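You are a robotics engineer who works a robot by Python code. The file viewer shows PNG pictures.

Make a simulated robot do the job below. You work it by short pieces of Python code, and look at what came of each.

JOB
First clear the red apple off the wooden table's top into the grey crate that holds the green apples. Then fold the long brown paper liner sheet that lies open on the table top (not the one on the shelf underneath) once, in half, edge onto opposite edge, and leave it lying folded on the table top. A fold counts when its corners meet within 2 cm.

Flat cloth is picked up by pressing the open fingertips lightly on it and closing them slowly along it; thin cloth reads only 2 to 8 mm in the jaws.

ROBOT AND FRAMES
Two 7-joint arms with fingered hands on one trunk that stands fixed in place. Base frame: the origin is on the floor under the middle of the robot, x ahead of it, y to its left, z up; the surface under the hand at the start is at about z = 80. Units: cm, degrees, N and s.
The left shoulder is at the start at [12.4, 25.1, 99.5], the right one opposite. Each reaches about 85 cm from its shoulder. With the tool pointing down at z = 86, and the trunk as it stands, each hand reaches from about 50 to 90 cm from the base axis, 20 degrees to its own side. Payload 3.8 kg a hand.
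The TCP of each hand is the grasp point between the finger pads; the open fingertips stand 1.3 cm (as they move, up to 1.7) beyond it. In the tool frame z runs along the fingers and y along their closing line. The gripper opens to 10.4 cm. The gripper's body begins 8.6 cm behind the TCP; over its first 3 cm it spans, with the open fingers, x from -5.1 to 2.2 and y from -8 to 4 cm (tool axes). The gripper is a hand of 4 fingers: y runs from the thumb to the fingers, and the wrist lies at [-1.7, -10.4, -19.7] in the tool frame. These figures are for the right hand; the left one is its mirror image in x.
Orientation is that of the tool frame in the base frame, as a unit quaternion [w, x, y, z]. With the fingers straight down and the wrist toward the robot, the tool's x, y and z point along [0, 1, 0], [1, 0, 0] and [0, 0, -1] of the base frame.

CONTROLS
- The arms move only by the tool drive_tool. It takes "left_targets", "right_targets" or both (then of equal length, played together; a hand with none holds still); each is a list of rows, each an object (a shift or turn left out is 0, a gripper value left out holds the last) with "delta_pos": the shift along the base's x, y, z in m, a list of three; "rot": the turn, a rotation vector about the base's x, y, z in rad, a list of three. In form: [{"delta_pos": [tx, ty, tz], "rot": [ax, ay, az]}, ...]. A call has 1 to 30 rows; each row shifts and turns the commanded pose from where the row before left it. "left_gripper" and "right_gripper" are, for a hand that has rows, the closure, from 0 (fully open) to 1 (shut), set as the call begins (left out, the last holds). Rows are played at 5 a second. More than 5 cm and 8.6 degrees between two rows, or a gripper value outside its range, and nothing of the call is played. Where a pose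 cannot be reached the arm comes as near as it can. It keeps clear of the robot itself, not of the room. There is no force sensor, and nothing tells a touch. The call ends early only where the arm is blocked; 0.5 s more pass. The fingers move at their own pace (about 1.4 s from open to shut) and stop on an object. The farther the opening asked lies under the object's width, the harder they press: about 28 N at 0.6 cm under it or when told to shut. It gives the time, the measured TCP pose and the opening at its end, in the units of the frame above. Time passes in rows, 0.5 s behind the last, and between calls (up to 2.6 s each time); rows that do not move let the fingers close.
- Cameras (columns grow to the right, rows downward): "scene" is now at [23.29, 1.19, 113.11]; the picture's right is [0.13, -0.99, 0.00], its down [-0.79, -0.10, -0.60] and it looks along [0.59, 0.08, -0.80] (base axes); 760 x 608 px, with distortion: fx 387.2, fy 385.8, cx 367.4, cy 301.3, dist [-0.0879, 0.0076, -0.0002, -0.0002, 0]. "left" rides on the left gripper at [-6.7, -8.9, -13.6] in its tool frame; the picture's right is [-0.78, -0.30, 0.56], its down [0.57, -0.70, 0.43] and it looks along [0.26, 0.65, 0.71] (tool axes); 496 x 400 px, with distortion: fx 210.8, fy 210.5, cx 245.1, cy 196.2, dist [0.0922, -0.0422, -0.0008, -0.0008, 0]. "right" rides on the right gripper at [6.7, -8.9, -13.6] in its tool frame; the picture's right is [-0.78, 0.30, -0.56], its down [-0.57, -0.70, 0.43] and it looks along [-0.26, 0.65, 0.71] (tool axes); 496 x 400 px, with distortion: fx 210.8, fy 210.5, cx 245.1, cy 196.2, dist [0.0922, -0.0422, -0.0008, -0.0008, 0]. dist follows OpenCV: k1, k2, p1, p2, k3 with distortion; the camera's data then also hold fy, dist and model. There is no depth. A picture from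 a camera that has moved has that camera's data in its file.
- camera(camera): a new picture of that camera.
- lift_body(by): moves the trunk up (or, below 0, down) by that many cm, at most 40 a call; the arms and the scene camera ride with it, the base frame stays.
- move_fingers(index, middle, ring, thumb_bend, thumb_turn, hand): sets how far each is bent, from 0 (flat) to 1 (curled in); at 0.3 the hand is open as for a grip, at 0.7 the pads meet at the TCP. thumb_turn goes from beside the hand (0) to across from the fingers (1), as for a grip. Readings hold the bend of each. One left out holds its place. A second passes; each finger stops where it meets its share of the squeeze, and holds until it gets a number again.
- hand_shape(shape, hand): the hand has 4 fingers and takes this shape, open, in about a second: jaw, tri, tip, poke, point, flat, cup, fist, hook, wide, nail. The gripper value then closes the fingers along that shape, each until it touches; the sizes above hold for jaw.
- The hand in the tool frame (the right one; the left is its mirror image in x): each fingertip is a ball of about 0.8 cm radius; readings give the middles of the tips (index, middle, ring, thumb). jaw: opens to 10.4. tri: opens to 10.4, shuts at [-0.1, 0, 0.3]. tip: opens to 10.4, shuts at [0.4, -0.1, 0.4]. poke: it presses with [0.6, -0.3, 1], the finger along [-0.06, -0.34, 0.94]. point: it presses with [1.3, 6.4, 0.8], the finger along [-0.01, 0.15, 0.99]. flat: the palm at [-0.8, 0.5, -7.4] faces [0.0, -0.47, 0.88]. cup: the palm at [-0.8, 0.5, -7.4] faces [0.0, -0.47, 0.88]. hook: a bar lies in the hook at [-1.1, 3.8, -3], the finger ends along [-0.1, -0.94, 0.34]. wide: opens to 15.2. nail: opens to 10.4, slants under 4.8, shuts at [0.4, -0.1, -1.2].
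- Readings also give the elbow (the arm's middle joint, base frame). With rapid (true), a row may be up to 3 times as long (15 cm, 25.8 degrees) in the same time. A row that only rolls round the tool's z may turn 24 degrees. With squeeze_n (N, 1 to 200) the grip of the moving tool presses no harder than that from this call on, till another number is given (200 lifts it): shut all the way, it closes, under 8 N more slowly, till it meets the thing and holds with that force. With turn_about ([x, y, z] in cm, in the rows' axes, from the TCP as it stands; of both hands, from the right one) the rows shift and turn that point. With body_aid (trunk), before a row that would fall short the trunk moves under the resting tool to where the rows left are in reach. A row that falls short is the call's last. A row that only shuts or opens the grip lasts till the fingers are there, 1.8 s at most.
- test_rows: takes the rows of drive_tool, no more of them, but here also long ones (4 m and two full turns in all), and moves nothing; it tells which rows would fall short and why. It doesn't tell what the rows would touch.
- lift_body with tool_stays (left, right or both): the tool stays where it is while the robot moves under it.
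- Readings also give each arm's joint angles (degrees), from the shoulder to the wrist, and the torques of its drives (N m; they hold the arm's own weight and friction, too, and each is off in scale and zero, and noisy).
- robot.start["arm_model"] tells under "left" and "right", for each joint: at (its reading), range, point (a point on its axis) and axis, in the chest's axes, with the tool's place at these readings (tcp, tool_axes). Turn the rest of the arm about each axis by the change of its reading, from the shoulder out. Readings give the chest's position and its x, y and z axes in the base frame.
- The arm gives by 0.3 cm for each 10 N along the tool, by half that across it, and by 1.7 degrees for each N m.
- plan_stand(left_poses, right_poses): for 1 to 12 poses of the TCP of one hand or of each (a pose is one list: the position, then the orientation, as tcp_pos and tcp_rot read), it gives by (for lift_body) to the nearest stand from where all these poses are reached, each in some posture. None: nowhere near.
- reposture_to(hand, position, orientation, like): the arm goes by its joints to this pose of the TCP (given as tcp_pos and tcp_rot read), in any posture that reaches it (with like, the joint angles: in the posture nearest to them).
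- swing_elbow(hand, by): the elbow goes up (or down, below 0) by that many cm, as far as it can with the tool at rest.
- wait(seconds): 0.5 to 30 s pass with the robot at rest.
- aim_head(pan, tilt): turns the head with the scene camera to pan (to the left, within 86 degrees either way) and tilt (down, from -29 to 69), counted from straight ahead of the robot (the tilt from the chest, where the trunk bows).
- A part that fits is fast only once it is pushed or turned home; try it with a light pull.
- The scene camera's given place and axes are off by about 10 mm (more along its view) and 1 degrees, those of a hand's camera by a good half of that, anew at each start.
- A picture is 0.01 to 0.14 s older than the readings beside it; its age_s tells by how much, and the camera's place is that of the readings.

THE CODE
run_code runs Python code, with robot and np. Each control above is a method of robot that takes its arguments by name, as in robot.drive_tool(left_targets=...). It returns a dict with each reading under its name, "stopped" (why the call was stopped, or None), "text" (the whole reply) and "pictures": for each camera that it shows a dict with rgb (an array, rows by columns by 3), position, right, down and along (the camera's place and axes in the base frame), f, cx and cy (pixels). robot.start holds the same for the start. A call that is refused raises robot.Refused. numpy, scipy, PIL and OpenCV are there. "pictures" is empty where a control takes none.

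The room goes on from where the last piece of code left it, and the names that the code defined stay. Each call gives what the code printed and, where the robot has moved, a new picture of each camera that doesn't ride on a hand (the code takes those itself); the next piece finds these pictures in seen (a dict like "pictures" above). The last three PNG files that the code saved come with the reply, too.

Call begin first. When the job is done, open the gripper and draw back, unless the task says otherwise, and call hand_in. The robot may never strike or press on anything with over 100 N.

Request:
begin()

```text
The code runs in /workdir/runs/start0.
t: 0.0
left_tcp_pos: [48.47, 32.83, 106.65]
left_tcp_rot: [-0.001, 0.707, 0.708, 0.0]
left_finger_gap: 10.41
left_shape: jaw
left_bend: [0.3, 0.3, 0.3, 0.3, 0.98]
left_fingertips: [[-1.22, 5.88, 0.26], [1.08, 6.05, 0.36], [3.54, 6.01, 0.04], [-0.01, -6.0, 0.07]]
left_joint angles: [115.5, 61.4, -42.8, 115.4, 87.2, -115.5, 47.9]
left_joint torques: [9.41, -0.86, 5.3, -2.28, -0.38, 0.58, 0.05]
left_elbow: [29.06, 52.13, 104.29]
right_tcp_pos: [53.59, -4.53, 104.81]
right_tcp_rot: [0.0, 0.707, 0.707, -0.002]
right_finger_gap: 10.32
right_shape: jaw
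right_bend: [0.3, 0.3, 0.3, 0.3, 0.98]
right_fingertips: [[1.21, 5.89, 0.33], [-1.2, 6.02, 0.42], [-3.53, 5.94, -0.09], [0.02, -6.05, 0.13]]
right_joint angles: [133.0, 21.2, -74.0, 102.1, -97.1, 103.8, -101.4]
right_joint torques: [12.82, 0.34, 4.43, -2.01, -0.99, -0.26, 0.11]
right_elbow: [39.54, -33.97, 114.1]
trunk travel left (down, up): [-15.0, 60.6]
chest position: [11.07, 0.11, 100.06]
chest axes: [[0.9588, 0.0001, -0.2839], [-0.0004, 1.0, -0.0009], [0.2839, 0.001, 0.9588]]
head pan, tilt: [7.4, 53.0]
at 0 s; pictures: scene
```

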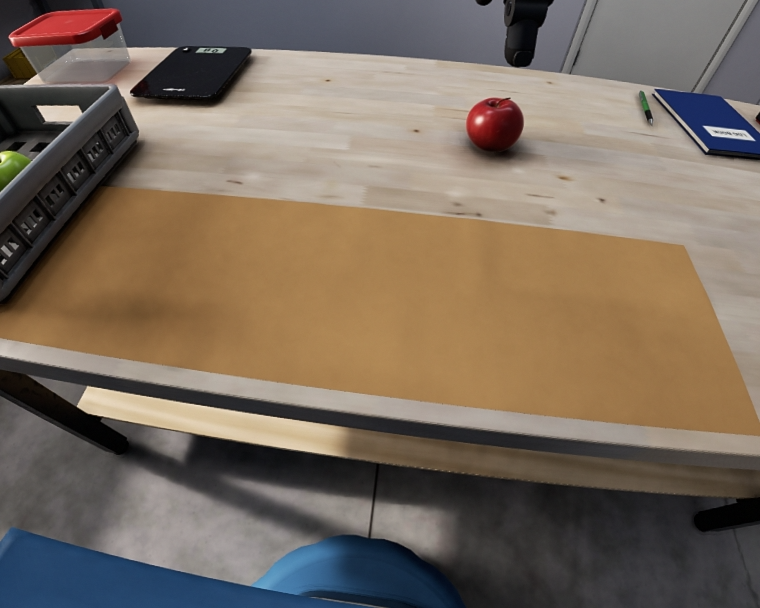

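```python
import numpy as np, cv2
from PIL import Image
s=robot.start
for k,v in s.items():
    if k not in ('pictures','text'): print(k, v)
for k,v in s['pictures'].items():
    print(k,{a:b for a,b in v.items() if a!='rgb'})
for c in ('left','right'):
    r=robot.camera(camera=c)
    p=r['pictures'][c]
    print(c,{a:b for a,b in p.items() if a!='rgb'})
    Image.fromarray(p['rgb']).resize((992,800),Image.LANCZOS).save(f'{c}.png')
```

```text
stopped None
t 0.0
left_tcp_pos [48.47, 32.83, 106.65]
left_tcp_rot [-0.001, 0.707, 0.708, 0.0]
left_finger_gap 10.41
left_shape jaw
left_bend [0.3, 0.3, 0.3, 0.3, 0.98]
left_fingertips [[-1.22, 5.88, 0.26], [1.08, 6.05, 0.36], [3.54, 6.01, 0.04], [-0.01, -6.0, 0.07]]
left_joint angles [115.5, 61.4, -42.8, 115.4, 87.2, -115.5, 47.9]
left_joint torques [9.41, -0.86, 5.3, -2.28, -0.38, 0.58, 0.05]
left_elbow [29.06, 52.13, 104.29]
right_tcp_pos [53.59, -4.53, 104.81]
right_tcp_rot [0.0, 0.707, 0.707, -0.002]
right_finger_gap 10.32
right_shape jaw
right_bend [0.3, 0.3, 0.3, 0.3, 0.98]
right_fingertips [[1.21, 5.89, 0.33], [-1.2, 6.02, 0.42], [-3.53, 5.94, -0.09], [0.02, -6.05, 0.13]]
right_joint angles [133.0, 21.2, -74.0, 102.1, -97.1, 103.8, -101.4]
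right_joint torques [12.82, 0.34, 4.43, -2.01, -0.99, -0.26, 0.11]
right_elbow [39.54, -33.97, 114.1]
trunk travel left (down, up) [-15.0, 60.6]
chest position [11.07, 0.11, 100.06]
chest axes [[0.9588, 0.0001, -0.2839], [-0.0004, 1.0, -0.0009], [0.2839, 0.001, 0.9588]]
head pan, tilt [7.4, 53.0]
arm_model {'left': {'at': [115.51, 61.44, -42.79, 115.4, 87.18, -115.45, 47.91], 'range': [[-66.0, 170.0], [-23.0, 147.0], [-147.0, 147.0], [2.0, 144.0], [-164.0, 164.0], [-115.0, 115.0], [-172.0, 172.0]], 'point': [[1.52, 18.07, 0.02], [1.51, 24.97, 0.02], [5.68, 33.47, 2.04], [16.03, 52.32, 9.47], [17.58, 47.87, 18.26], [17.83, 34.3, 33.27], [22.27, 34.3, 30.01]], 'axis': [[0.0003, -1.0, -0.0009], [-0.4349, -0.0009, 0.9005], [-0.4303, -0.8783, -0.2087], [0.8759, -0.3503, -0.3317], [-0.0126, 0.6707, -0.7416], [-0.4387, -0.6702, -0.5987], [-0.806, -0.0013, 0.592]], 'slides': [False, False, False, False, False, False, False], 'tcp': [33.49, 32.65, 17.44], 'tool_axes': [[-0.0009, 1.0, 0.001], [0.9578, 0.0006, 0.2874], [0.2874, 0.0012, -0.9578]]}, 'right': {'at': [133.05, 21.23, -74.02, 102.11, -97.14, 103.81, -101.36], 'range': [[-66.0, 170.0], [-23.0, 147.0], [-147.0, 147.0], [2.0, 144.0], [-164.0, 164.0], [-115.0, 115.0], [-172.0, 172.0]], 'point': [[1.53, -18.26, -0.01], [1.53, -25.16, -0.02], [8.09, -28.66, 6.16], [23.59, -34.2, 21.89], [24.83, -25.62, 26.83], [23.23, -6.36, 32.82], [27.66, -6.36, 29.56]], 'axis': [[0.0003, -1.0, -0.0009], [0.686, 0.0008, -0.7276], [0.6783, -0.3625, 0.6391], [-0.7319, -0.2574, 0.6309], [-0.0795, 0.9518, 0.2962], [-0.5804, 0.1974, -0.79], [0.8059, 0.0006, -0.592]], 'slides': [False, False, False, False, False, False, False], 'tcp': [38.88, -4.67, 17.0], 'tool_axes': [[-0.0002, 1.0, 0.0007], [0.9578, 0.0, 0.2874], [0.2874, 0.0008, -0.9578]]}}
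scene {'position': array([ 23.29,   1.19, 113.11]), 'right': array([ 1.295e-01, -9.916e-01,  3.000e-04]), 'down': array([-0.7947, -0.104 , -0.5981]), 'along': array([ 0.5931,  0.0772, -0.8014]), 'f': 387.2, 'cx': 367.4, 'cy': 301.3, 'fy': 385.8, 'dist': array([-0.0879,  0.0076, -0.0002, -0.0002,  0.    ]), 'model': 'radial', 'age_s': 0.038}
right {'position': array([ 44.93,   2.28, 118.45]), 'right': array([ 0.2981, -0.7752,  0.5569]), 'down': array([-0.7023, -0.5733, -0.422 ]), 'along': array([ 0.6464, -0.2653, -0.7154]), 'f': 210.8, 'cx': 245.1, 'cy': 196.2, 'fy': 210.5, 'dist': array([ 0.0922, -0.0422, -0.0008, -0.0008,  0.    ]), 'model': 'radial', 'age_s': 0.028}
left {'position': array([ 39.59,  26.12, 120.31]), 'right': array([-0.2951, -0.7768, -0.5563]), 'down': array([-0.7028,  0.571 , -0.4245]), 'along': array([ 0.6474,  0.2657, -0.7144]), 'f': 210.8, 'cx': 245.1, 'cy': 196.2, 'fy': 210.5, 'dist': array([ 0.0922, -0.0422, -0.0008, -0.0008,  0.    ]), 'model': 'radial', 'age_s': 0.037}
left {'position': array([ 39.59,  26.12, 120.31]), 'right': array([-0.2951, -0.7768, -0.5563]), 'down': array([-0.7028,  0.571 , -0.4245]), 'along': array([ 0.6474,  0.2657, -0.7144]), 'f': 210.8, 'cx': 245.1, 'cy': 196.2, 'fy': 210.5, 'dist': array([ 0.0922, -0.0422, -0.0008, -0.0008,  0.    ]), 'model': 'radial', 'age_s': 0.037}
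right {'position': array([ 44.93,   2.28, 118.45]), 'right': array([ 0.2981, -0.7752,  0.5569]), 'down': array([-0.7023, -0.5733, -0.422 ]), 'along': array([ 0.6464, -0.2653, -0.7154]), 'f': 210.8, 'cx': 245.1, 'cy': 196.2, 'fy': 210.5, 'dist': array([ 0.0922, -0.0422, -0.0008, -0.0008,  0.    ]), 'model': 'radial', 'age_s': 0.028}
at 0 s; pictures: left.png, right.png
```

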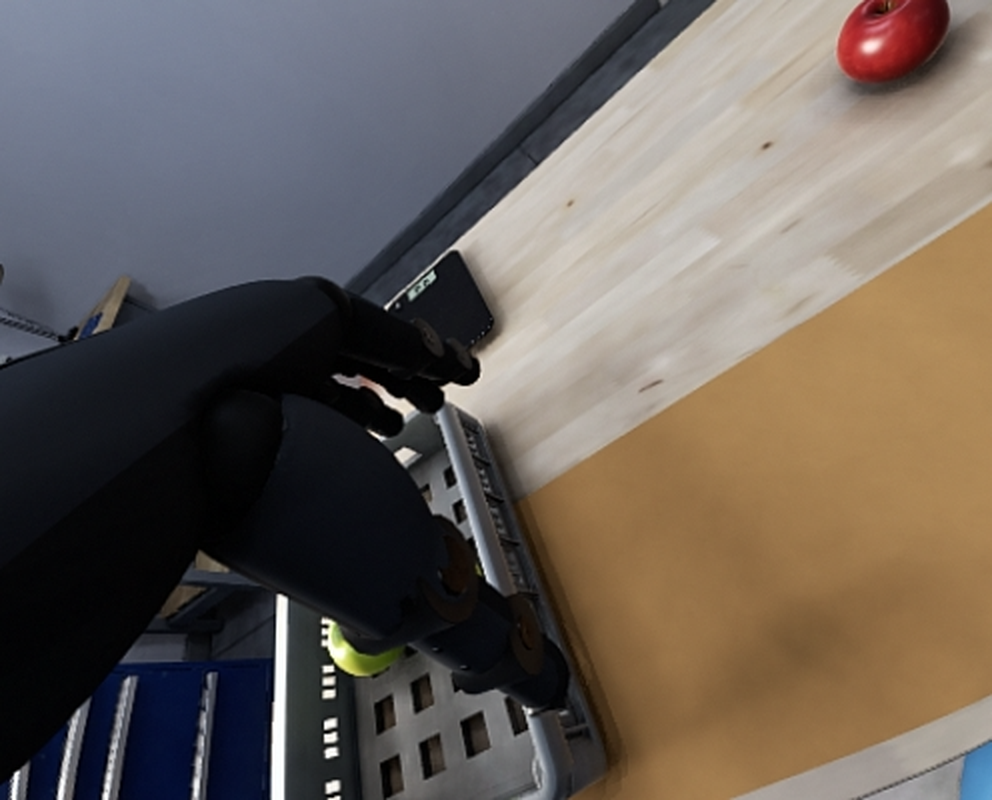

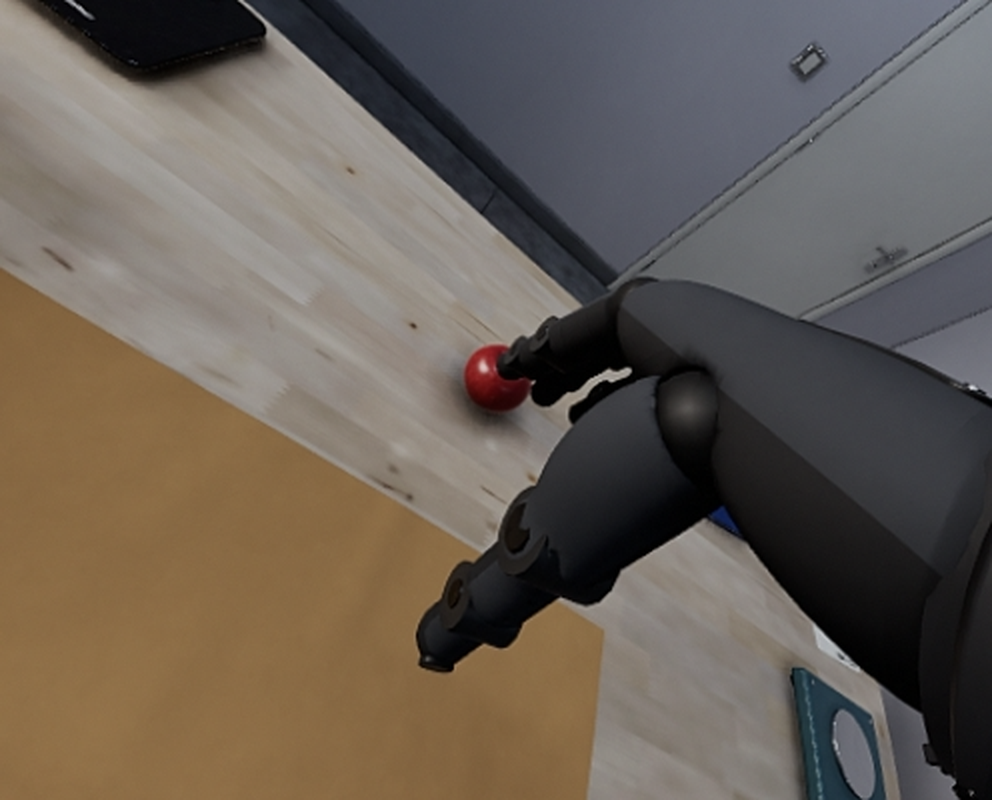

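```python
from scipy.spatial.transform import Rotation as Rot
def Kd(p):
    return np.array([[p['f'],0,p['cx']],[0,p.get('fy',p['f']),p['cy']],[0,0,1.]]), np.array(p['dist'],float)
def Rc(p):
    R=np.array([p['right'],p['down'],p['along']],float).T
    u,_,vt=np.linalg.svd(R); return u@vt
def ray(p,u,v):
    K,d=Kd(p)
    x=cv2.undistortPointsIter(np.array([[[u,v]]],float),K,d,None,None,(3,100,1e-9))[0,0]
    r=Rc(p)@np.array([x[0],x[1],1.]); return r/np.linalg.norm(r)
def onz(p,u,v,z=80):
    r=ray(p,u,v); o=np.array(p['position'],float); return o+r*(z-o[2])/r[2]
def proj(p,P):
    K,d=Kd(p); P=np.atleast_2d(np.array(P,float))
    q=(P-np.array(p['position']))@Rc(p)
    uv,_=cv2.projectPoints(q,np.zeros(3),np.zeros(3),K,d); return uv[:,0]
def tri(obs):
    A=np.zeros((3,3));b=np.zeros(3)
    for p,u,v in obs:
        r=ray(p,u,v);M=np.eye(3)-np.outer(r,r);A+=M;b+=M@np.array(p['position'])
    X=np.linalg.solve(A,b)
    res=[np.linalg.norm(np.cross(X-np.array(p['position']),ray(p,u,v))) for p,u,v in obs]
    return X,np.round(res,2)
def cam(c): return robot.camera(camera=c)['pictures'][c]
def save(p,name,sc=1,box=None):
    im=Image.fromarray(p['rgb'])
    if box: im=im.crop(box)
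    if sc!=1: im=im.resize((int(im.width*sc),int(im.height*sc)),Image.LANCZOS)
    im.save(name+'.png')
np.set_printoptions(precision=2,suppress=True)
S0=s['pictures']['scene']; L0=cam('left'); R0=cam('right')
robot.aim_head(pan=45,tilt=55); SL=cam('scene'); save(SL,'sl',1.5)
robot.aim_head(pan=-35,tilt=55); SR=cam('scene'); save(SR,'sr',1.5)
r=robot.aim_head(pan=0,tilt=55)
print(r['text'])
for p in (SL,SR): print({a:b for a,b in p.items() if a!='rgb'})
```

```text
t: 4.8
left_tcp_pos: [48.46, 32.83, 106.63]
left_tcp_rot: [0.0, 0.707, 0.708, -0.001]
left_finger_gap: 10.41
left_shape: jaw
left_bend: [0.3, 0.3, 0.3, 0.3, 0.98]
left_fingertips: [[-1.22, 5.88, 0.26], [1.08, 6.05, 0.36], [3.54, 6.01, 0.04], [-0.01, -6.0, 0.07]]
left_joint angles: [115.5, 61.5, -42.8, 115.4, 87.2, -115.5, 47.9]
left_joint torques: [9.12, -1.01, 4.86, -2.2, -0.39, 0.56, 0.04]
left_elbow: [29.06, 52.13, 104.29]
right_tcp_pos: [53.62, -4.54, 104.78]
right_tcp_rot: [0.0, 0.707, 0.707, -0.002]
right_finger_gap: 10.32
right_shape: jaw
right_bend: [0.3, 0.3, 0.3, 0.3, 0.98]
right_fingertips: [[1.21, 5.89, 0.33], [-1.2, 6.02, 0.42], [-3.53, 5.94, -0.09], [0.02, -6.05, 0.13]]
right_joint angles: [133.0, 21.2, -74.1, 102.0, -97.2, 103.8, -101.5]
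right_joint torques: [12.76, 0.35, 4.22, -2.07, -0.95, -0.31, 0.11]
right_elbow: [39.54, -33.97, 114.1]
trunk travel left (down, up): [-15.0, 60.6]
chest position: [11.07, 0.1, 100.06]
chest axes: [[0.9588, -0.0003, -0.2839], [0.0, 1.0, -0.0009], [0.2839, 0.0009, 0.9588]]
head pan, tilt: [0.0, 55.0]
{'position': array([ 20.76,   5.81, 112.84]), 'right': array([ 0.71, -0.71, -0.  ]), 'down': array([-0.58, -0.58, -0.57]), 'along': array([ 0.4 ,  0.4 , -0.82]), 'f': 387.2, 'cx': 367.4, 'cy': 301.3, 'fy': 385.8, 'dist': array([-0.09,  0.01, -0.  , -0.  ,  0.  ]), 'model': 'radial', 'age_s': 0.044}
{'position': array([ 21.66,  -4.52, 112.84]), 'right': array([-0.57, -0.82,  0.  ]), 'down': array([-0.67,  0.47, -0.57]), 'along': array([ 0.47, -0.33, -0.82]), 'f': 387.2, 'cx': 367.4, 'cy': 301.3, 'fy': 385.8, 'dist': array([-0.09,  0.01, -0.  , -0.  ,  0.  ]), 'model': 'radial', 'age_s': 0.04}
at 5 s; pictures: scene, sl.png, sr.png
```

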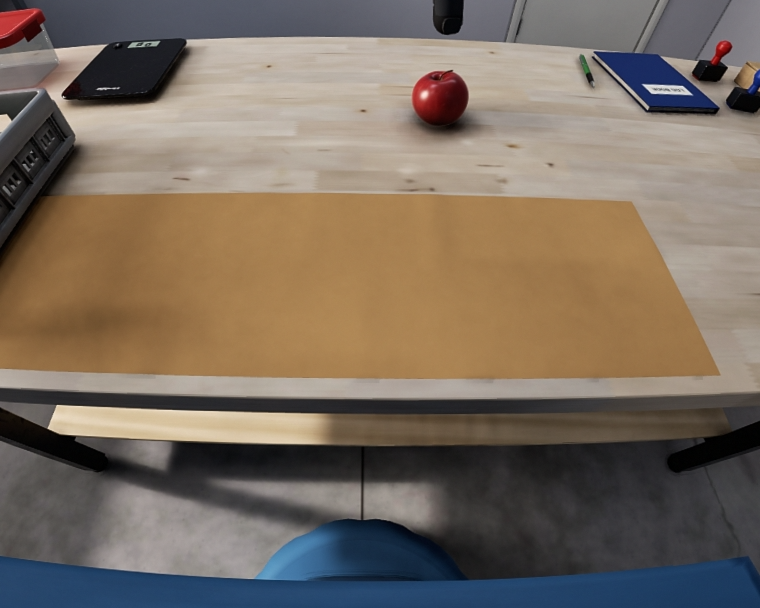

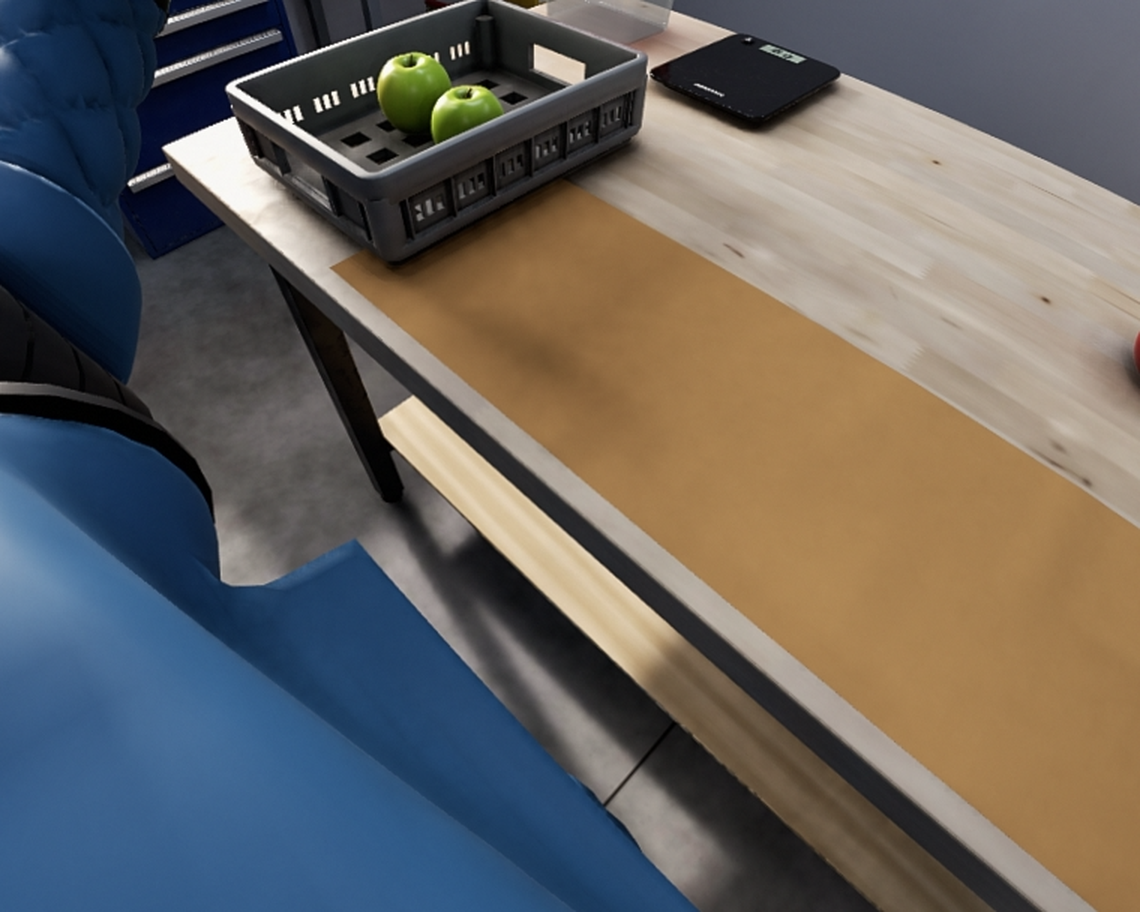

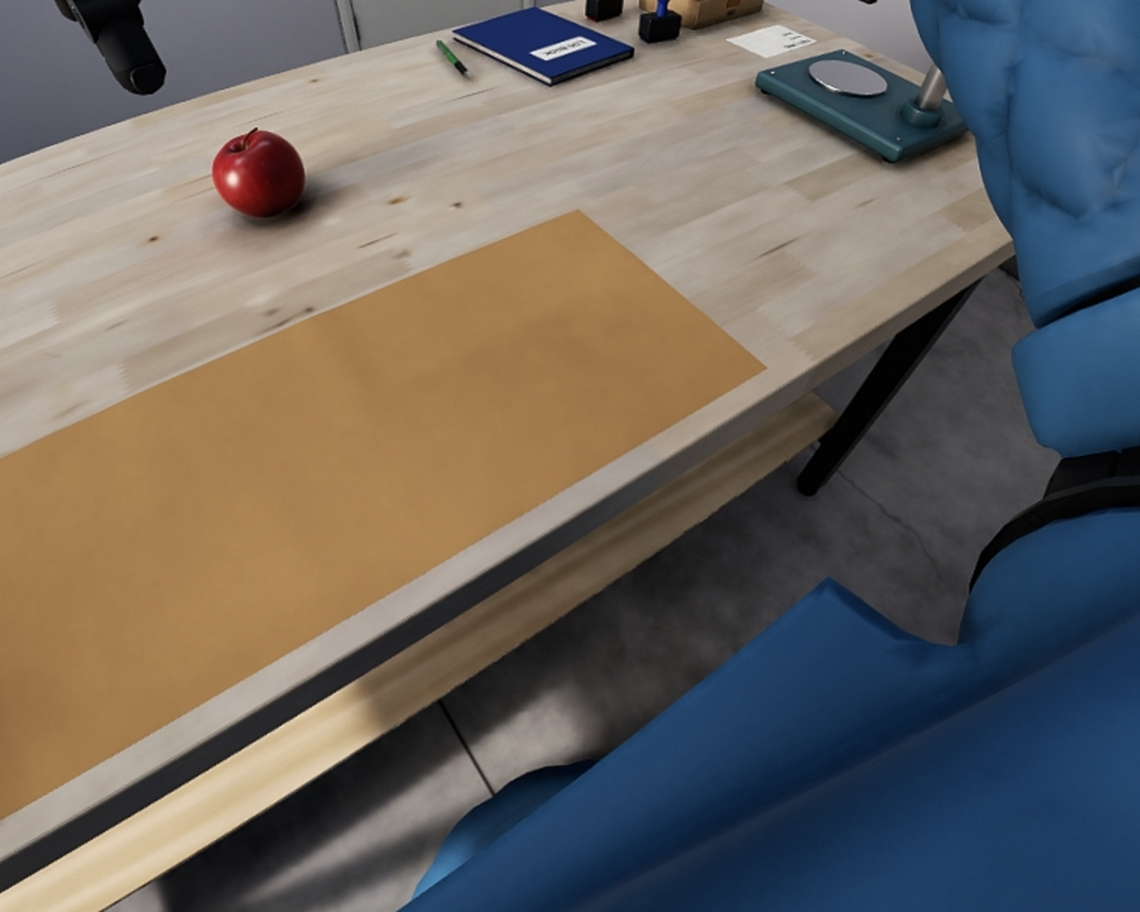

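```python
S1=seen['scene']
print('NR',onz(S1,719,375),onz(SR,767/1.5,369/1.5))
print('FR',onz(S1,632,202),onz(SR,578/1.5,209/1.5),onz(S0,684,245))
print('NL',onz(SL,332/1.5,267/1.5))
print('left edge pt',onz(SL,365/1.5,250/1.5))
print('far edge at crate',onz(SL,562/1.5,180/1.5),onz(S0,102,186),onz(L0,520/2,500/2))
print('crate bottom',onz(SL,395/1.5,265/1.5),onz(SL,640/1.5,135/1.5))
print('table edge',onz(S1,0,388),onz(S1,380,400),onz(S1,750,393),onz(SL,163/1.5,147/1.5))
print('apple',tri([(S1,440,98),(S0,495,125),(SR,259/1.5,174/1.5),(L0,893/2,35/2),(R0,498/2,378/2)]))
print('knot',tri([(S1,362,111),(S0,416,130),(SR,153/1.5,239/1.5),(SL,1045/1.5,300/1.5),(L0,767/2,146/2),(R0,413/2,325/2)]))
print('FR',tri([(S1,632,202),(SR,578/1.5,209/1.5),(S0,684,245),(R0,604/2,630/2)]))
save(SL,'a',4,(180,70,460,230))
save(L0,'b',4,(200,180,400,400))
```

```text
NR [ 37.08 -34.51  80.  ] [ 37.25 -36.04  80.  ]
FR [ 62.19 -35.34  80.  ] [ 63.11 -36.84  80.  ] [ 62.12 -35.    80.  ]
NL [37.42 50.73 80.  ]
left edge pt [40.98 50.63 80.  ]
far edge at crate [62.52 45.89 80.  ] [63.76 45.79 80.  ] [60.55 42.79 80.  ]
crate bottom [41.6  46.67 80.  ] [76.21 46.51 80.  ]
table edge [35.63 35.64 80.  ] [35.3  -1.03 80.  ] [ 35.07 -37.06  80.  ] [35.76 87.72 80.  ]
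apple (array([ 77.64, -10.46,  85.28]), array([0.2 , 0.36, 0.92, 0.24, 0.26]))
knot (array([79.57,  0.83, 81.87]), array([0.32, 0.42, 1.22, 1.31, 0.16, 0.27]))
FR (array([ 60.77, -34.28,  81.33]), array([0.26, 0.9 , 0.52, 0.17]))
at 5 s; pictures: a.png, b.png
```

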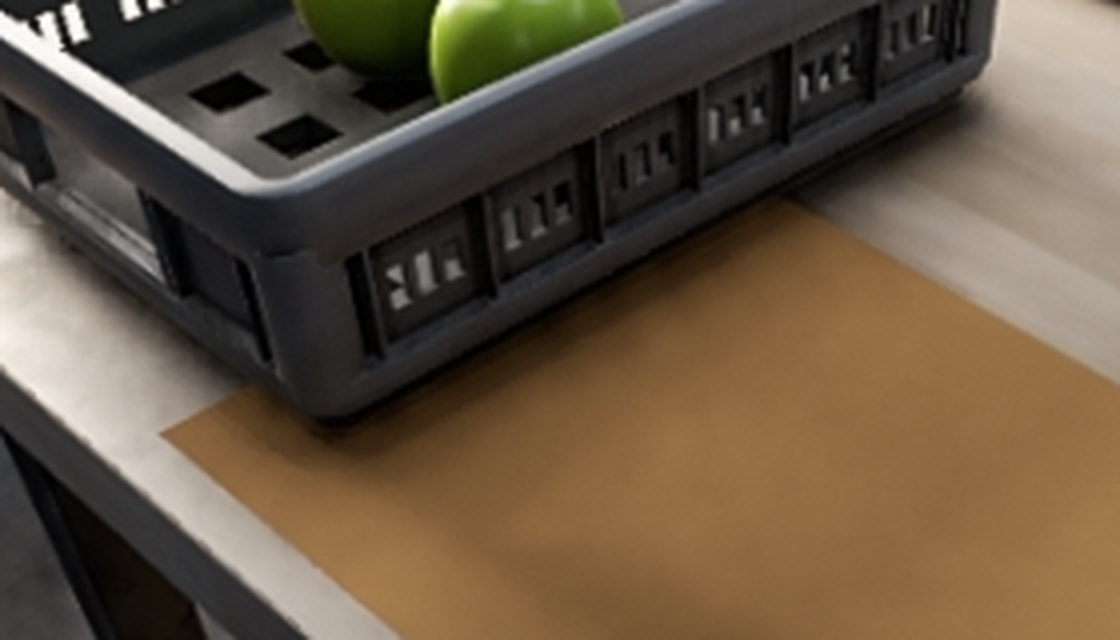

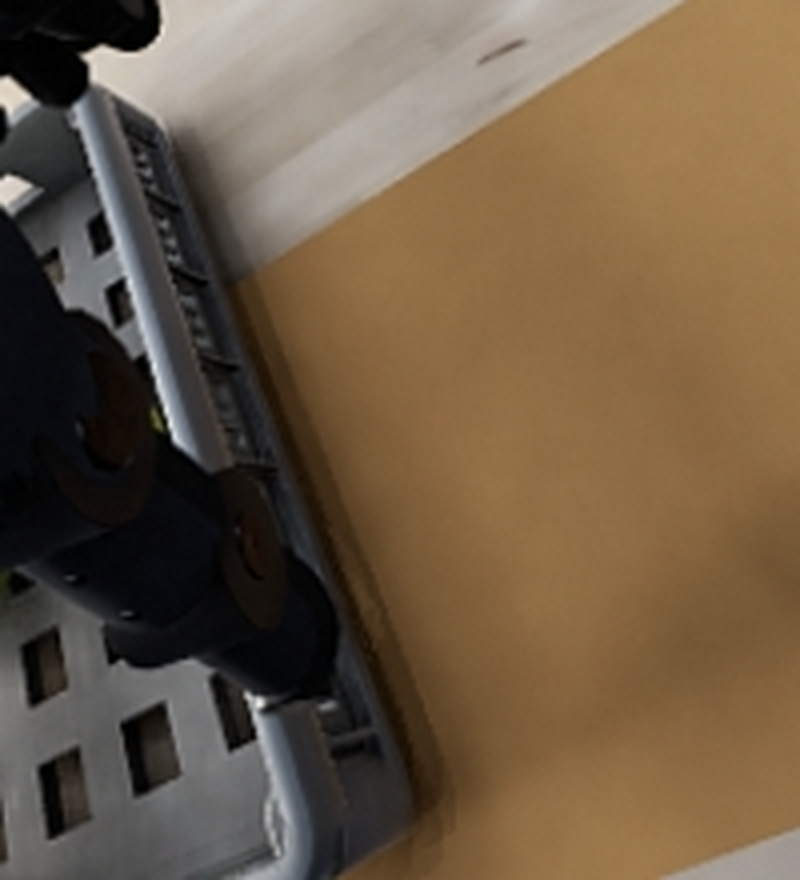

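```python
def q2R(q): return Rot.from_quat([q[1],q[2],q[3],q[0]]).as_matrix()
def R2q(R):
    x,y,z,w=Rot.from_matrix(R).as_quat(); return [float(w),float(x),float(y),float(z)]
RD=np.array([[0,1,0],[1,0,0],[0,0,-1.]]).T
def Rz(a): return Rot.from_euler('z',a,degrees=True).as_matrix()
def Ry(a): return Rot.from_euler('y',a,degrees=True).as_matrix()
def Rx(a): return Rot.from_euler('x',a,degrees=True).as_matrix()
last=r
def upd(x):
    global last
    if 'left_tcp_pos' in x: last=x
    return x
def pose(h): return np.array(last[h+'_tcp_pos'],float), q2R(last[h+'_tcp_rot'])
def rows_between(p0,R0_,p1,R1,step=3.0,ang=6.0,n=None):
    dp=np.array(p1,float)-p0; rv=Rot.from_matrix(R1@R0_.T).as_rotvec()
    if n is None: n=max(1,int(np.ceil(max(np.linalg.norm(dp)/step,np.degrees(np.linalg.norm(rv))/ang))))
    return [{'delta_pos':[float(a) for a in dp/n/100],'rot':[float(a) for a in rv/n]} for _ in range(n)]
def path_rows(h,wps,step=3.0,ang=6.0):
    p,R=pose(h); rows=[]
    for w in wps:
        p1=np.array(w[0],float); R1=R if w[1] is None else w[1]
        rows+=rows_between(p,R,p1,R1,step,ang); p,R=p1,R1
    return rows
def show(x,h):
    print(h,'t',x['t'],'stopped',x['stopped'],'pos',x[h+'_tcp_pos'],'rot',x[h+'_tcp_rot'],'gap',x[h+'_finger_gap'],'q',x[h+'_joint angles'],'elbow',x[h+'_elbow'])
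def go(h,wps,step=3.0,ang=6.0,grip=None,verbose=True,**kw):
    rows=path_rows(h,wps,step,ang)
    for i in range(0,len(rows),30):
        a={h+'_targets':rows[i:i+30]}
        if grip is not None: a[h+'_gripper']=grip
        x=upd(robot.drive_tool(**a,**kw))
        if x['stopped']: print('STOP',x['stopped']); break
    if verbose: show(x,h)
    return x
def test(h,wps):
    p,R=pose(h); rows=[]
    for w in wps:
        p1=np.array(w[0],float); R1=R if w[1] is None else w[1]
        rows+=rows_between(p,R,p1,R1,n=1); p,R=p1,R1
    x=robot.test_rows(**{h+'_targets':rows}); print(x['text']); return x
for yaw in (0,-30):
    Ra=Rz(yaw)@RD
    test('left',[([65,10,102],Ra),([77.6,-10.5,100],Ra),([77.6,-10.5,84],Ra),([77.6,-10.5,100],Ra),([60,30,102],RD),([50,60,102],Rz(30)@RD),([50,60,86],Rz(30)@RD)])
test('right',[([50,-40,104],RD)])
print(robot.plan_stand(left_poses=[[77.6,-10.5,84]+R2q(Rz(-30)@RD),[77.6,-10.5,100]+R2q(Rz(-30)@RD),[50,60,102]+R2q(Rz(30)@RD),[50,60,86]+R2q(Rz(30)@RD)])['text'])
```

```text
left hand would fall short: row 2, 3, 4, 5 (row 2: joint 2 at its end (1 is at the shoulder); short by 6.5 cm and 0.0 degrees; another posture of the arm reaches the last pose; with body_aid the robot looks for a place from which the rows are in reach)
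left fingertips at the last pose, as now bent (base frame): [[55.7, 61.8, 86.0], [54.6, 63.9, 85.9], [53.4, 65.9, 86.3], [44.8, 56.9, 86.2]]
left hand would fall short: row 2, 3, 4, 5 (row 2: the arm is stretched; short by 6.1 cm and 0.0 degrees; another posture of the arm reaches the last pose; with body_aid the robot looks for a place from which the rows are in reach)
left fingertips at the last pose, as now bent (base frame): [[55.7, 61.8, 86.0], [54.6, 63.9, 85.9], [53.4, 65.9, 86.3], [44.8, 56.9, 86.2]]
every row is in reach
right fingertips at the last pose, as now bent (base frame): [[55.7, -38.8, 103.9], [55.8, -41.1, 103.8], [55.7, -43.5, 104.2], [43.8, -40.0, 104.1]]
by: None
at 5 s; pictures: scene
```

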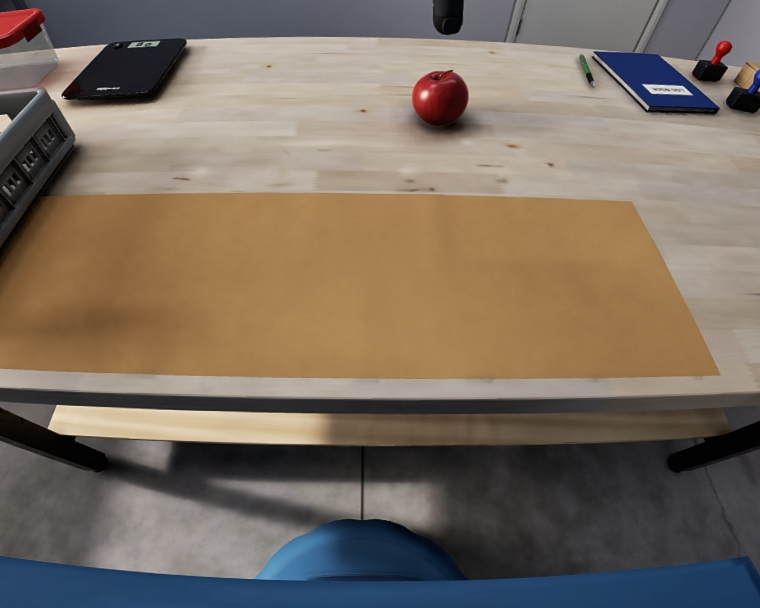

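```python
from scipy.optimize import least_squares
AM=s['arm_model']
def chest(x=None):
    x=x or last
    C=np.array(x['chest axes'],float).T; u,_,vt=np.linalg.svd(C); return np.array(x['chest position'],float),u@vt
def fk_c(h,q):
    m=AM[h]; R=np.eye(3); t=np.zeros(3); pts=[]
    for i in range(7):
        a=np.array(m['axis'][i]); a=a/np.linalg.norm(a); p=np.array(m['point'][i])
        pts.append(R@p+t)
        Ri=Rot.from_rotvec(a*np.radians(q[i]-m['at'][i])).as_matrix()
        t=R@(p-Ri@p)+t; R=R@Ri
    T=np.array(m['tool_axes']).T; u,_,vt=np.linalg.svd(T)
    return R@np.array(m['tcp'])+t, R@(u@vt), np.array(pts)
def fk(h,q,ch=None):
    c,C=ch or chest(); p,R,pts=fk_c(h,q); return C@p+c, C@R, pts@C.T+c
for h in ('left','right'):
    p,R,pts=fk(h,last[h+'_joint angles']); print(p,R2q(R),pts)
print(chest())
```

```text
[ 48.11  32.8  107.22] [0.0006189681483018695, 0.7065309483726837, 0.7076809511579699, 0.0011433451703379686] [[ 12.53  18.17  99.63]
 [ 12.52  25.07  99.63]
 [ 17.09  33.58 100.37]
 [ 29.1   52.44 104.53]
 [ 33.09  48.   112.52]
 [ 37.61  34.45 126.86]
 [ 40.94  34.45 122.47]]
[ 53.25  -4.58 105.27] [0.0016635705961911321, 0.7070935812112196, 0.7071179533173926, 0.0003162894019163447] [[ 12.53 -18.16  99.63]
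 [ 12.53 -25.06  99.63]
 [ 20.58 -28.55 103.69]
 [ 39.92 -34.07 114.36]
 [ 42.54 -25.49 118.73]
 [ 42.75  -6.22 124.9 ]
 [ 46.07  -6.23 120.51]]
(array([ 11.07,   0.1 , 100.06]), array([[ 0.96,  0.  ,  0.28],
       [-0.  ,  1.  ,  0.  ],
       [-0.28, -0.  ,  0.96]]))
at 5 s; pictures: none, as the robot has not moved
```

```python
def ik(h,p,R,q0=None,ch=None,margin=3,w=0.002):
    q0=np.array(q0 if q0 is not None else last[h+'_joint angles'],float)
    rg=np.array(AM[h]['range'],float); lo=rg[:,0]+margin; hi=rg[:,1]-margin
    ch=ch or chest()
    def f(q):
        pp,RR,_=fk(h,q,ch)
        return np.r_[pp-p, np.degrees(Rot.from_matrix(RR@R.T).as_rotvec())*0.3, w*(q-q0)]
    o=least_squares(f,np.clip(q0,lo+1e-3,hi-1e-3),bounds=(lo,hi),max_nfev=60)
    return o.x,np.linalg.norm(o.fun[:3]),np.linalg.norm(o.fun[3:6])/0.3
def TR(yaw=0,tilt=0,roll=0):
    # tilt>0: fingers point forward (away from the wrist side)
    return Rz(yaw)@Ry(-tilt)@Rx(roll)@RD
x=go('right',[([50,-40,104],RD)],step=4)
RA=cam('right'); save(RA,'ra',2)
for yaw,tilt in ((-30,15),(-30,20),(-30,25),(-40,20),(-20,20)):
    Ra=TR(yaw,tilt); zt=Ra[:,2]; A=np.array([77.6,-10.5,84.5])
    print(yaw,tilt)
    test('left',[([60,15,102],Ra),(A-zt*14,Ra),(A,Ra),(A+[-4,2,12],Ra),([60,30,102],RD),([50,60,102],Rz(30)@RD),([50,60,86],Rz(30)@RD)])
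```

```text
right t 7.7 stopped None pos [49.73, -39.98, 104.33] rot [-0.001, 0.707, 0.707, 0.001] gap 10.34 q [127.5, 76.9, -66.7, 112.1, -90.1, 98.8, -145.6] elbow [20.87, -56.14, 104.61]
-30 15
every row is in reach
left fingertips at the last pose, as now bent (base frame): [[55.7, 61.8, 85.8], [54.6, 63.9, 85.7], [53.4, 66.0, 86.0], [44.8, 56.9, 85.9]]
-30 20
every row is in reach
left fingertips at the last pose, as now bent (base frame): [[55.7, 61.8, 85.8], [54.6, 63.9, 85.6], [53.4, 66.0, 86.0], [44.8, 56.9, 85.9]]
-30 25
every row is in reach
left fingertips at the last pose, as now bent (base frame): [[55.7, 61.8, 85.8], [54.6, 63.9, 85.6], [53.4, 66.0, 86.0], [44.8, 56.9, 85.9]]
-40 20
every row is in reach
left fingertips at the last pose, as now bent (base frame): [[55.7, 61.8, 85.8], [54.6, 63.9, 85.6], [53.4, 66.0, 86.0], [44.8, 56.9, 85.9]]
-20 20
every row is in reach
left fingertips at the last pose, as now bent (base frame): [[55.7, 61.8, 85.8], [54.6, 63.9, 85.6], [53.4, 66.0, 86.0], [44.8, 56.9, 85.9]]
at 8 s; pictures: scene, ra.png
```

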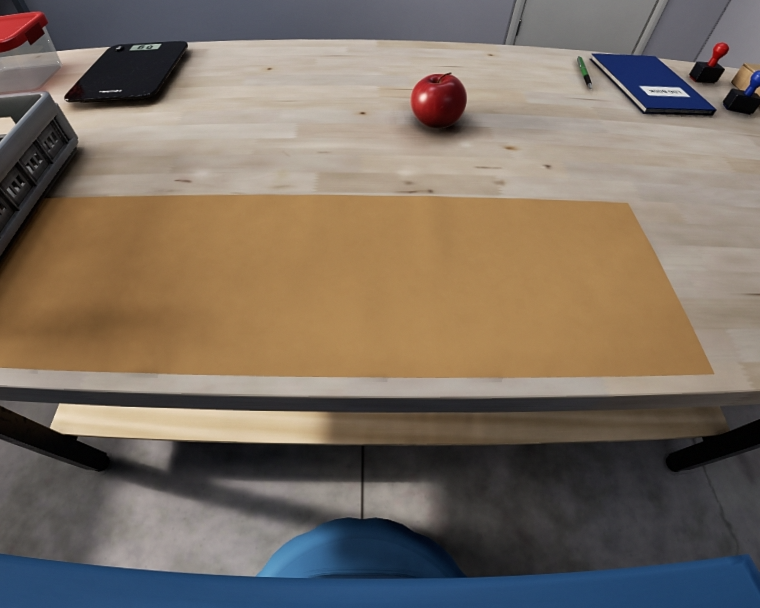

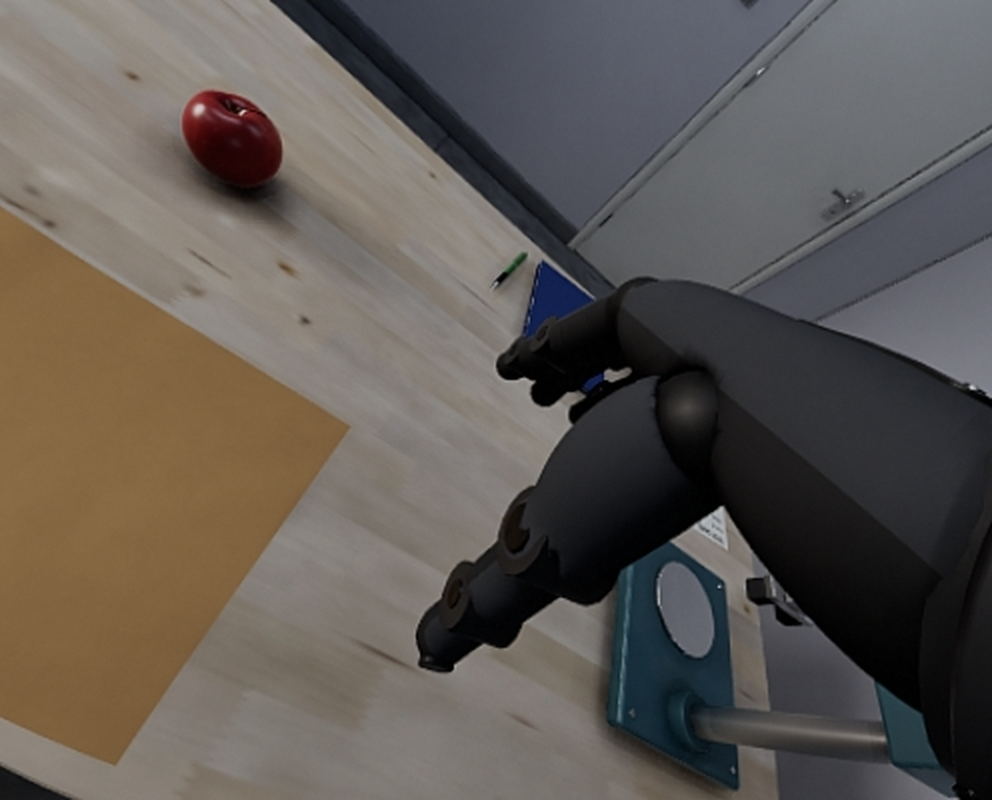

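```python
S2=seen['scene']
upd(robot.aim_head(pan=-55,tilt=30)); SR2=cam('scene'); save(SR2,'sr',1.3)
upd(robot.aim_head(pan=0,tilt=42))
x=go('left',[([52,30,103],TR(20,10))],step=4); LA=cam('left'); save(LA,'la',2)
x=go('left',[([60,12,101],TR(-10,15))],step=4); LB=cam('left'); save(LB,'lb',2)
```

```text
left t 12.9 stopped None pos [51.97, 30.03, 103.08] rot [0.053, 0.571, 0.816, 0.072] gap 10.41 q [124.8, 60.5, -66.0, 126.6, 72.6, -110.6, 75.0] elbow [29.34, 51.75, 106.94]
left t 14.5 stopped None pos [59.97, 11.74, 100.98] rot [0.095, 0.762, 0.635, 0.085] gap 10.41 q [118.5, 39.1, -71.6, 115.4, 62.8, -87.9, 63.3] elbow [37.74, 43.43, 107.1]
at 14 s; pictures: scene, sr.png, la.png, lb.png
```

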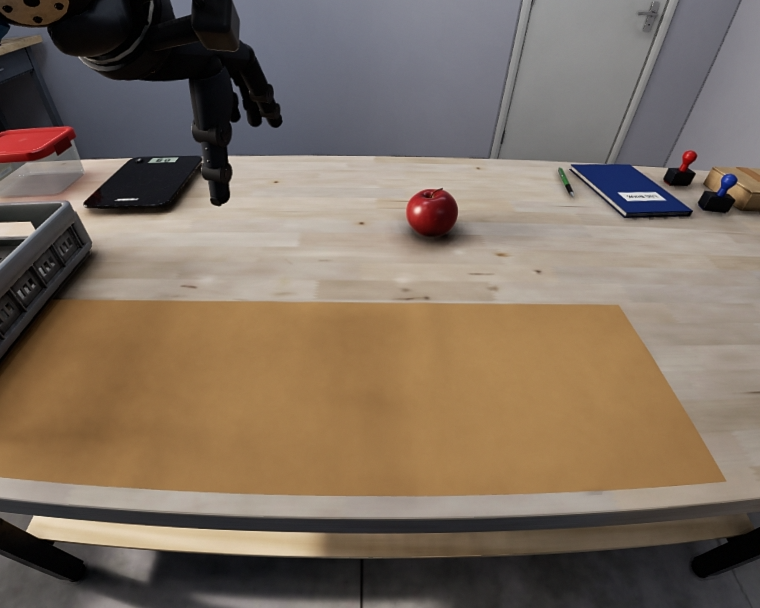

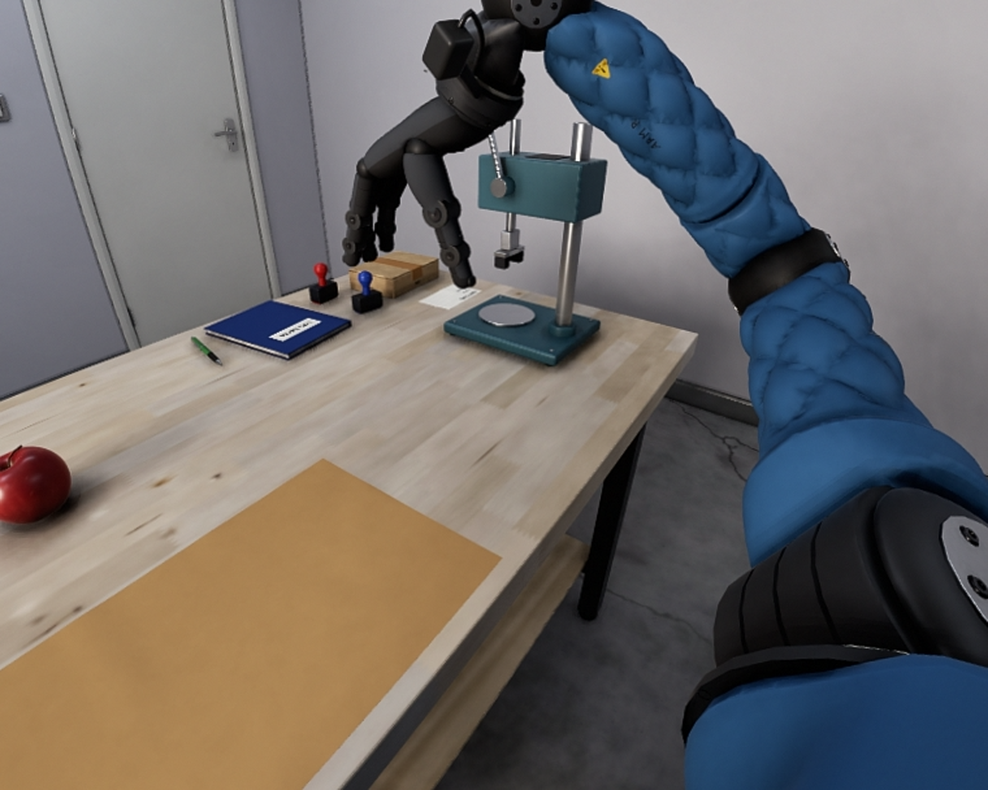

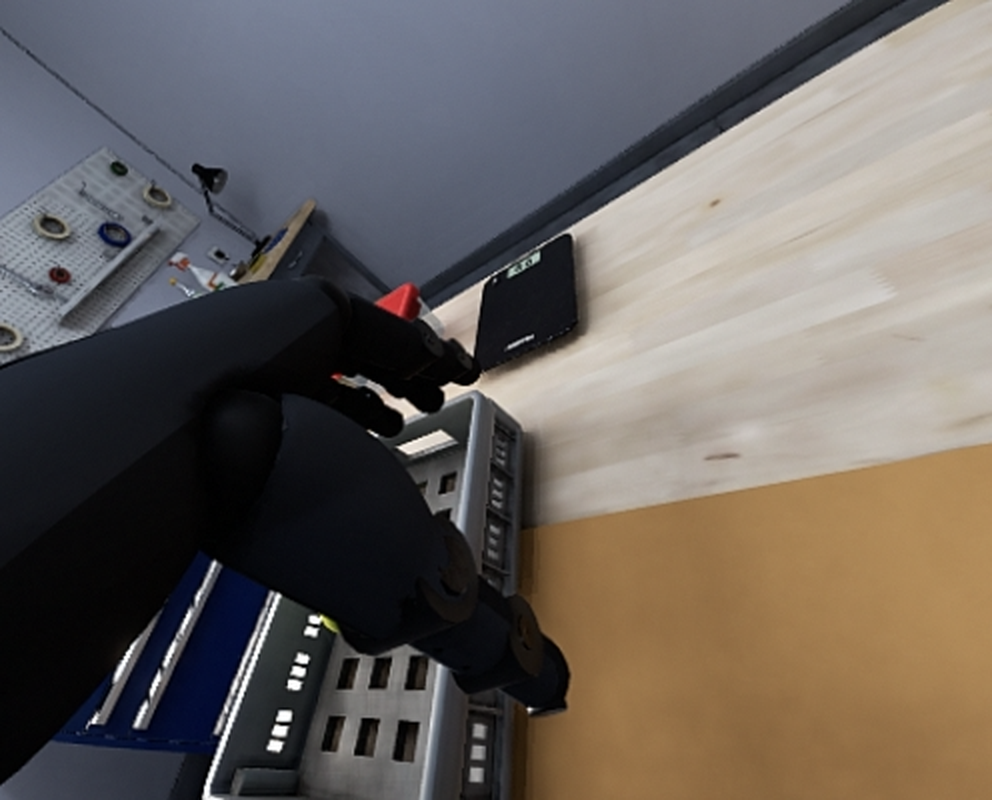

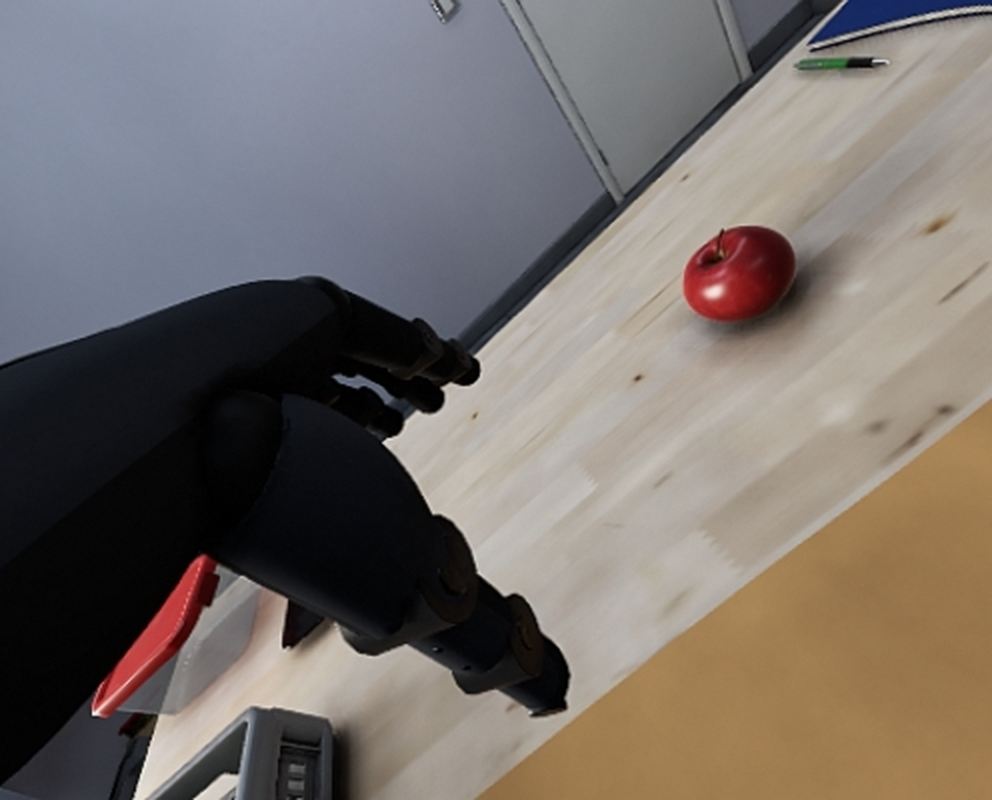

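```python
S3=seen['scene']
for p in (S0,S1,S2,S3,SL,SR,SR2): p['cam']='scene'
for p in (L0,LA,LB): p['cam']='left'
for p in (R0,RA): p['cam']='right'
def O(p,u,v,sc=1): return (p,(u+.5)/sc-.5,(v+.5)/sc-.5)
F={
'K1':[O(S1,362,111),O(S0,416,130),O(SR,153,239,1.5),O(SL,1045,300,1.5),O(L0,767,146,2),O(R0,413,325,2),O(RA,131,76,2),O(LB,637,378,2),O(S3,361,223)],
'K2':[O(S1,268,66),O(S0,329,80),O(SL,935,161,1.5),O(L0,570,203,2),O(R0,350,170,2),O(LA,714,202,2),O(LB,474,415,2),O(S3,275,182)],
'K3':[O(S1,550,165),O(S0,601,200),O(SR,457,204,1.5),O(RA,305,320,2),O(S3,538,271),O(SR2,216,472,1.3)],
'K4':[O(S1,512,146),O(S0,565,178),O(SR,395,201,1.5),O(RA,287,269,2),O(LB,936,225,2),O(S3,502,255),O(SR2,161,482,1.3)],
'K5':[O(S1,182,179),O(S0,233,182),O(SL,733,250,1.5),O(L0,650,386,2),O(R0,58,260,2),O(LA,722,456,2),O(S3,188,287)],
'K6':[O(S1,433,187),O(S0,480,214),O(SR,308,309,1.5),O(SL,1087,483,1.5),O(R0,408,497,2),O(RA,50,224,2),O(LB,944,410,2),O(S3,427,297)],
'FR':[O(S1,632,202),O(SR,578,209,1.5),O(S0,684,245),O(R0,604,630,2),O(RA,349,428,2),O(S3,619,305),O(SR2,323,459,1.3)],
'NR':[O(S1,719,375),O(SR,767,369,1.5),O(RA,116,765,2),O(S3,726,481),O(SR2,501,559,1.3)],
}
CAL={c:np.zeros(6) for c in ('scene','left','right')}
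def corr(p,cal=None):
    d=(cal or CAL)[p['cam']]; R=Rc(p); q=dict(p)
    q['position']=np.array(p['position'])+R@d[:3]
    R2=R@Rot.from_rotvec(np.radians(d[3:])).as_matrix()
    q['right'],q['down'],q['along']=R2[:,0],R2[:,1],R2[:,2]; return q
def bundle(F,zfix=None):
    names=list(F)
    x0=np.r_[np.zeros(18),80,np.concatenate([onz(*F[n][0])[:2] for n in names])]
    def f(x):
        cal={c:x[6*i:6*i+6] for i,c in enumerate(('scene','left','right'))}
        res=[]
        for j,n in enumerate(names):
            P=np.r_[x[19+2*j:21+2*j],x[18]]
            for p,u,v in F[n]: res+=list((proj(corr(p,cal),P)[0]-[u,v])/0.8)
        res+=list(x[:6]/[.8,.8,1.2,.8,.8,.8])+list(x[6:18]/0.5)
        if zfix: res.append((x[18]-zfix)/0.03)
        return np.array(res)
    o=least_squares(f,x0,loss='soft_l1'); x=o.x
    cov=np.linalg.inv(o.jac.T@o.jac)
    print('rms',np.sqrt(np.mean(o.fun**2)),'z',x[18],'+-',np.sqrt(cov[18,18]))
    for i,c in enumerate(('scene','left','right')): CAL[c]=x[6*i:6*i+6]; print(c,CAL[c],np.sqrt(np.diag(cov))[6*i:6*i+6])
    for j,n in enumerate(names): print(n,x[19+2*j:21+2*j])
    return x[18]
ZT=bundle(F)
ap=[O(S1,440,98),O(S0,495,125),O(SR,259,174,1.5),O(L0,893,35,2),O(R0,498,378,2),O(RA,232,139,2),O(LB,740,274,2),O(S3,432,213)]
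print(tri([(corr(p),u,v) for p,u,v in ap]))
```

```text
rms 0.7168787564219068 z 79.9825566074419 +- 0.23824228452413823
scene [ 0.04  0.64 -0.55 -0.96  0.56 -0.55] [0.15 0.17 0.15 0.15 0.14 0.09]
left [ 0.34 -0.13  1.01 -0.24 -0.07  0.3 ] [0.31 0.26 0.24 0.26 0.33 0.26]
right [-0.16  0.15 -0.29 -0.15  0.26 -0.04] [0.27 0.24 0.24 0.25 0.31 0.17]
K1 [80.76  0.51]
K2 [96.46 18.07]
K3 [ 68.17 -26.21]
K4 [ 72.23 -21.65]
K5 [63.82 24.67]
K6 [62.   -8.65]
FR [ 60.83 -35.63]
NR [ 35.91 -35.44]
(array([ 78.71, -11.01,  83.45]), array([0.01, 0.11, 0.05, 0.18, 0.18, 0.11, 0.19, 0.09]))
at 14 s; pictures: none, as the robot has not moved
```

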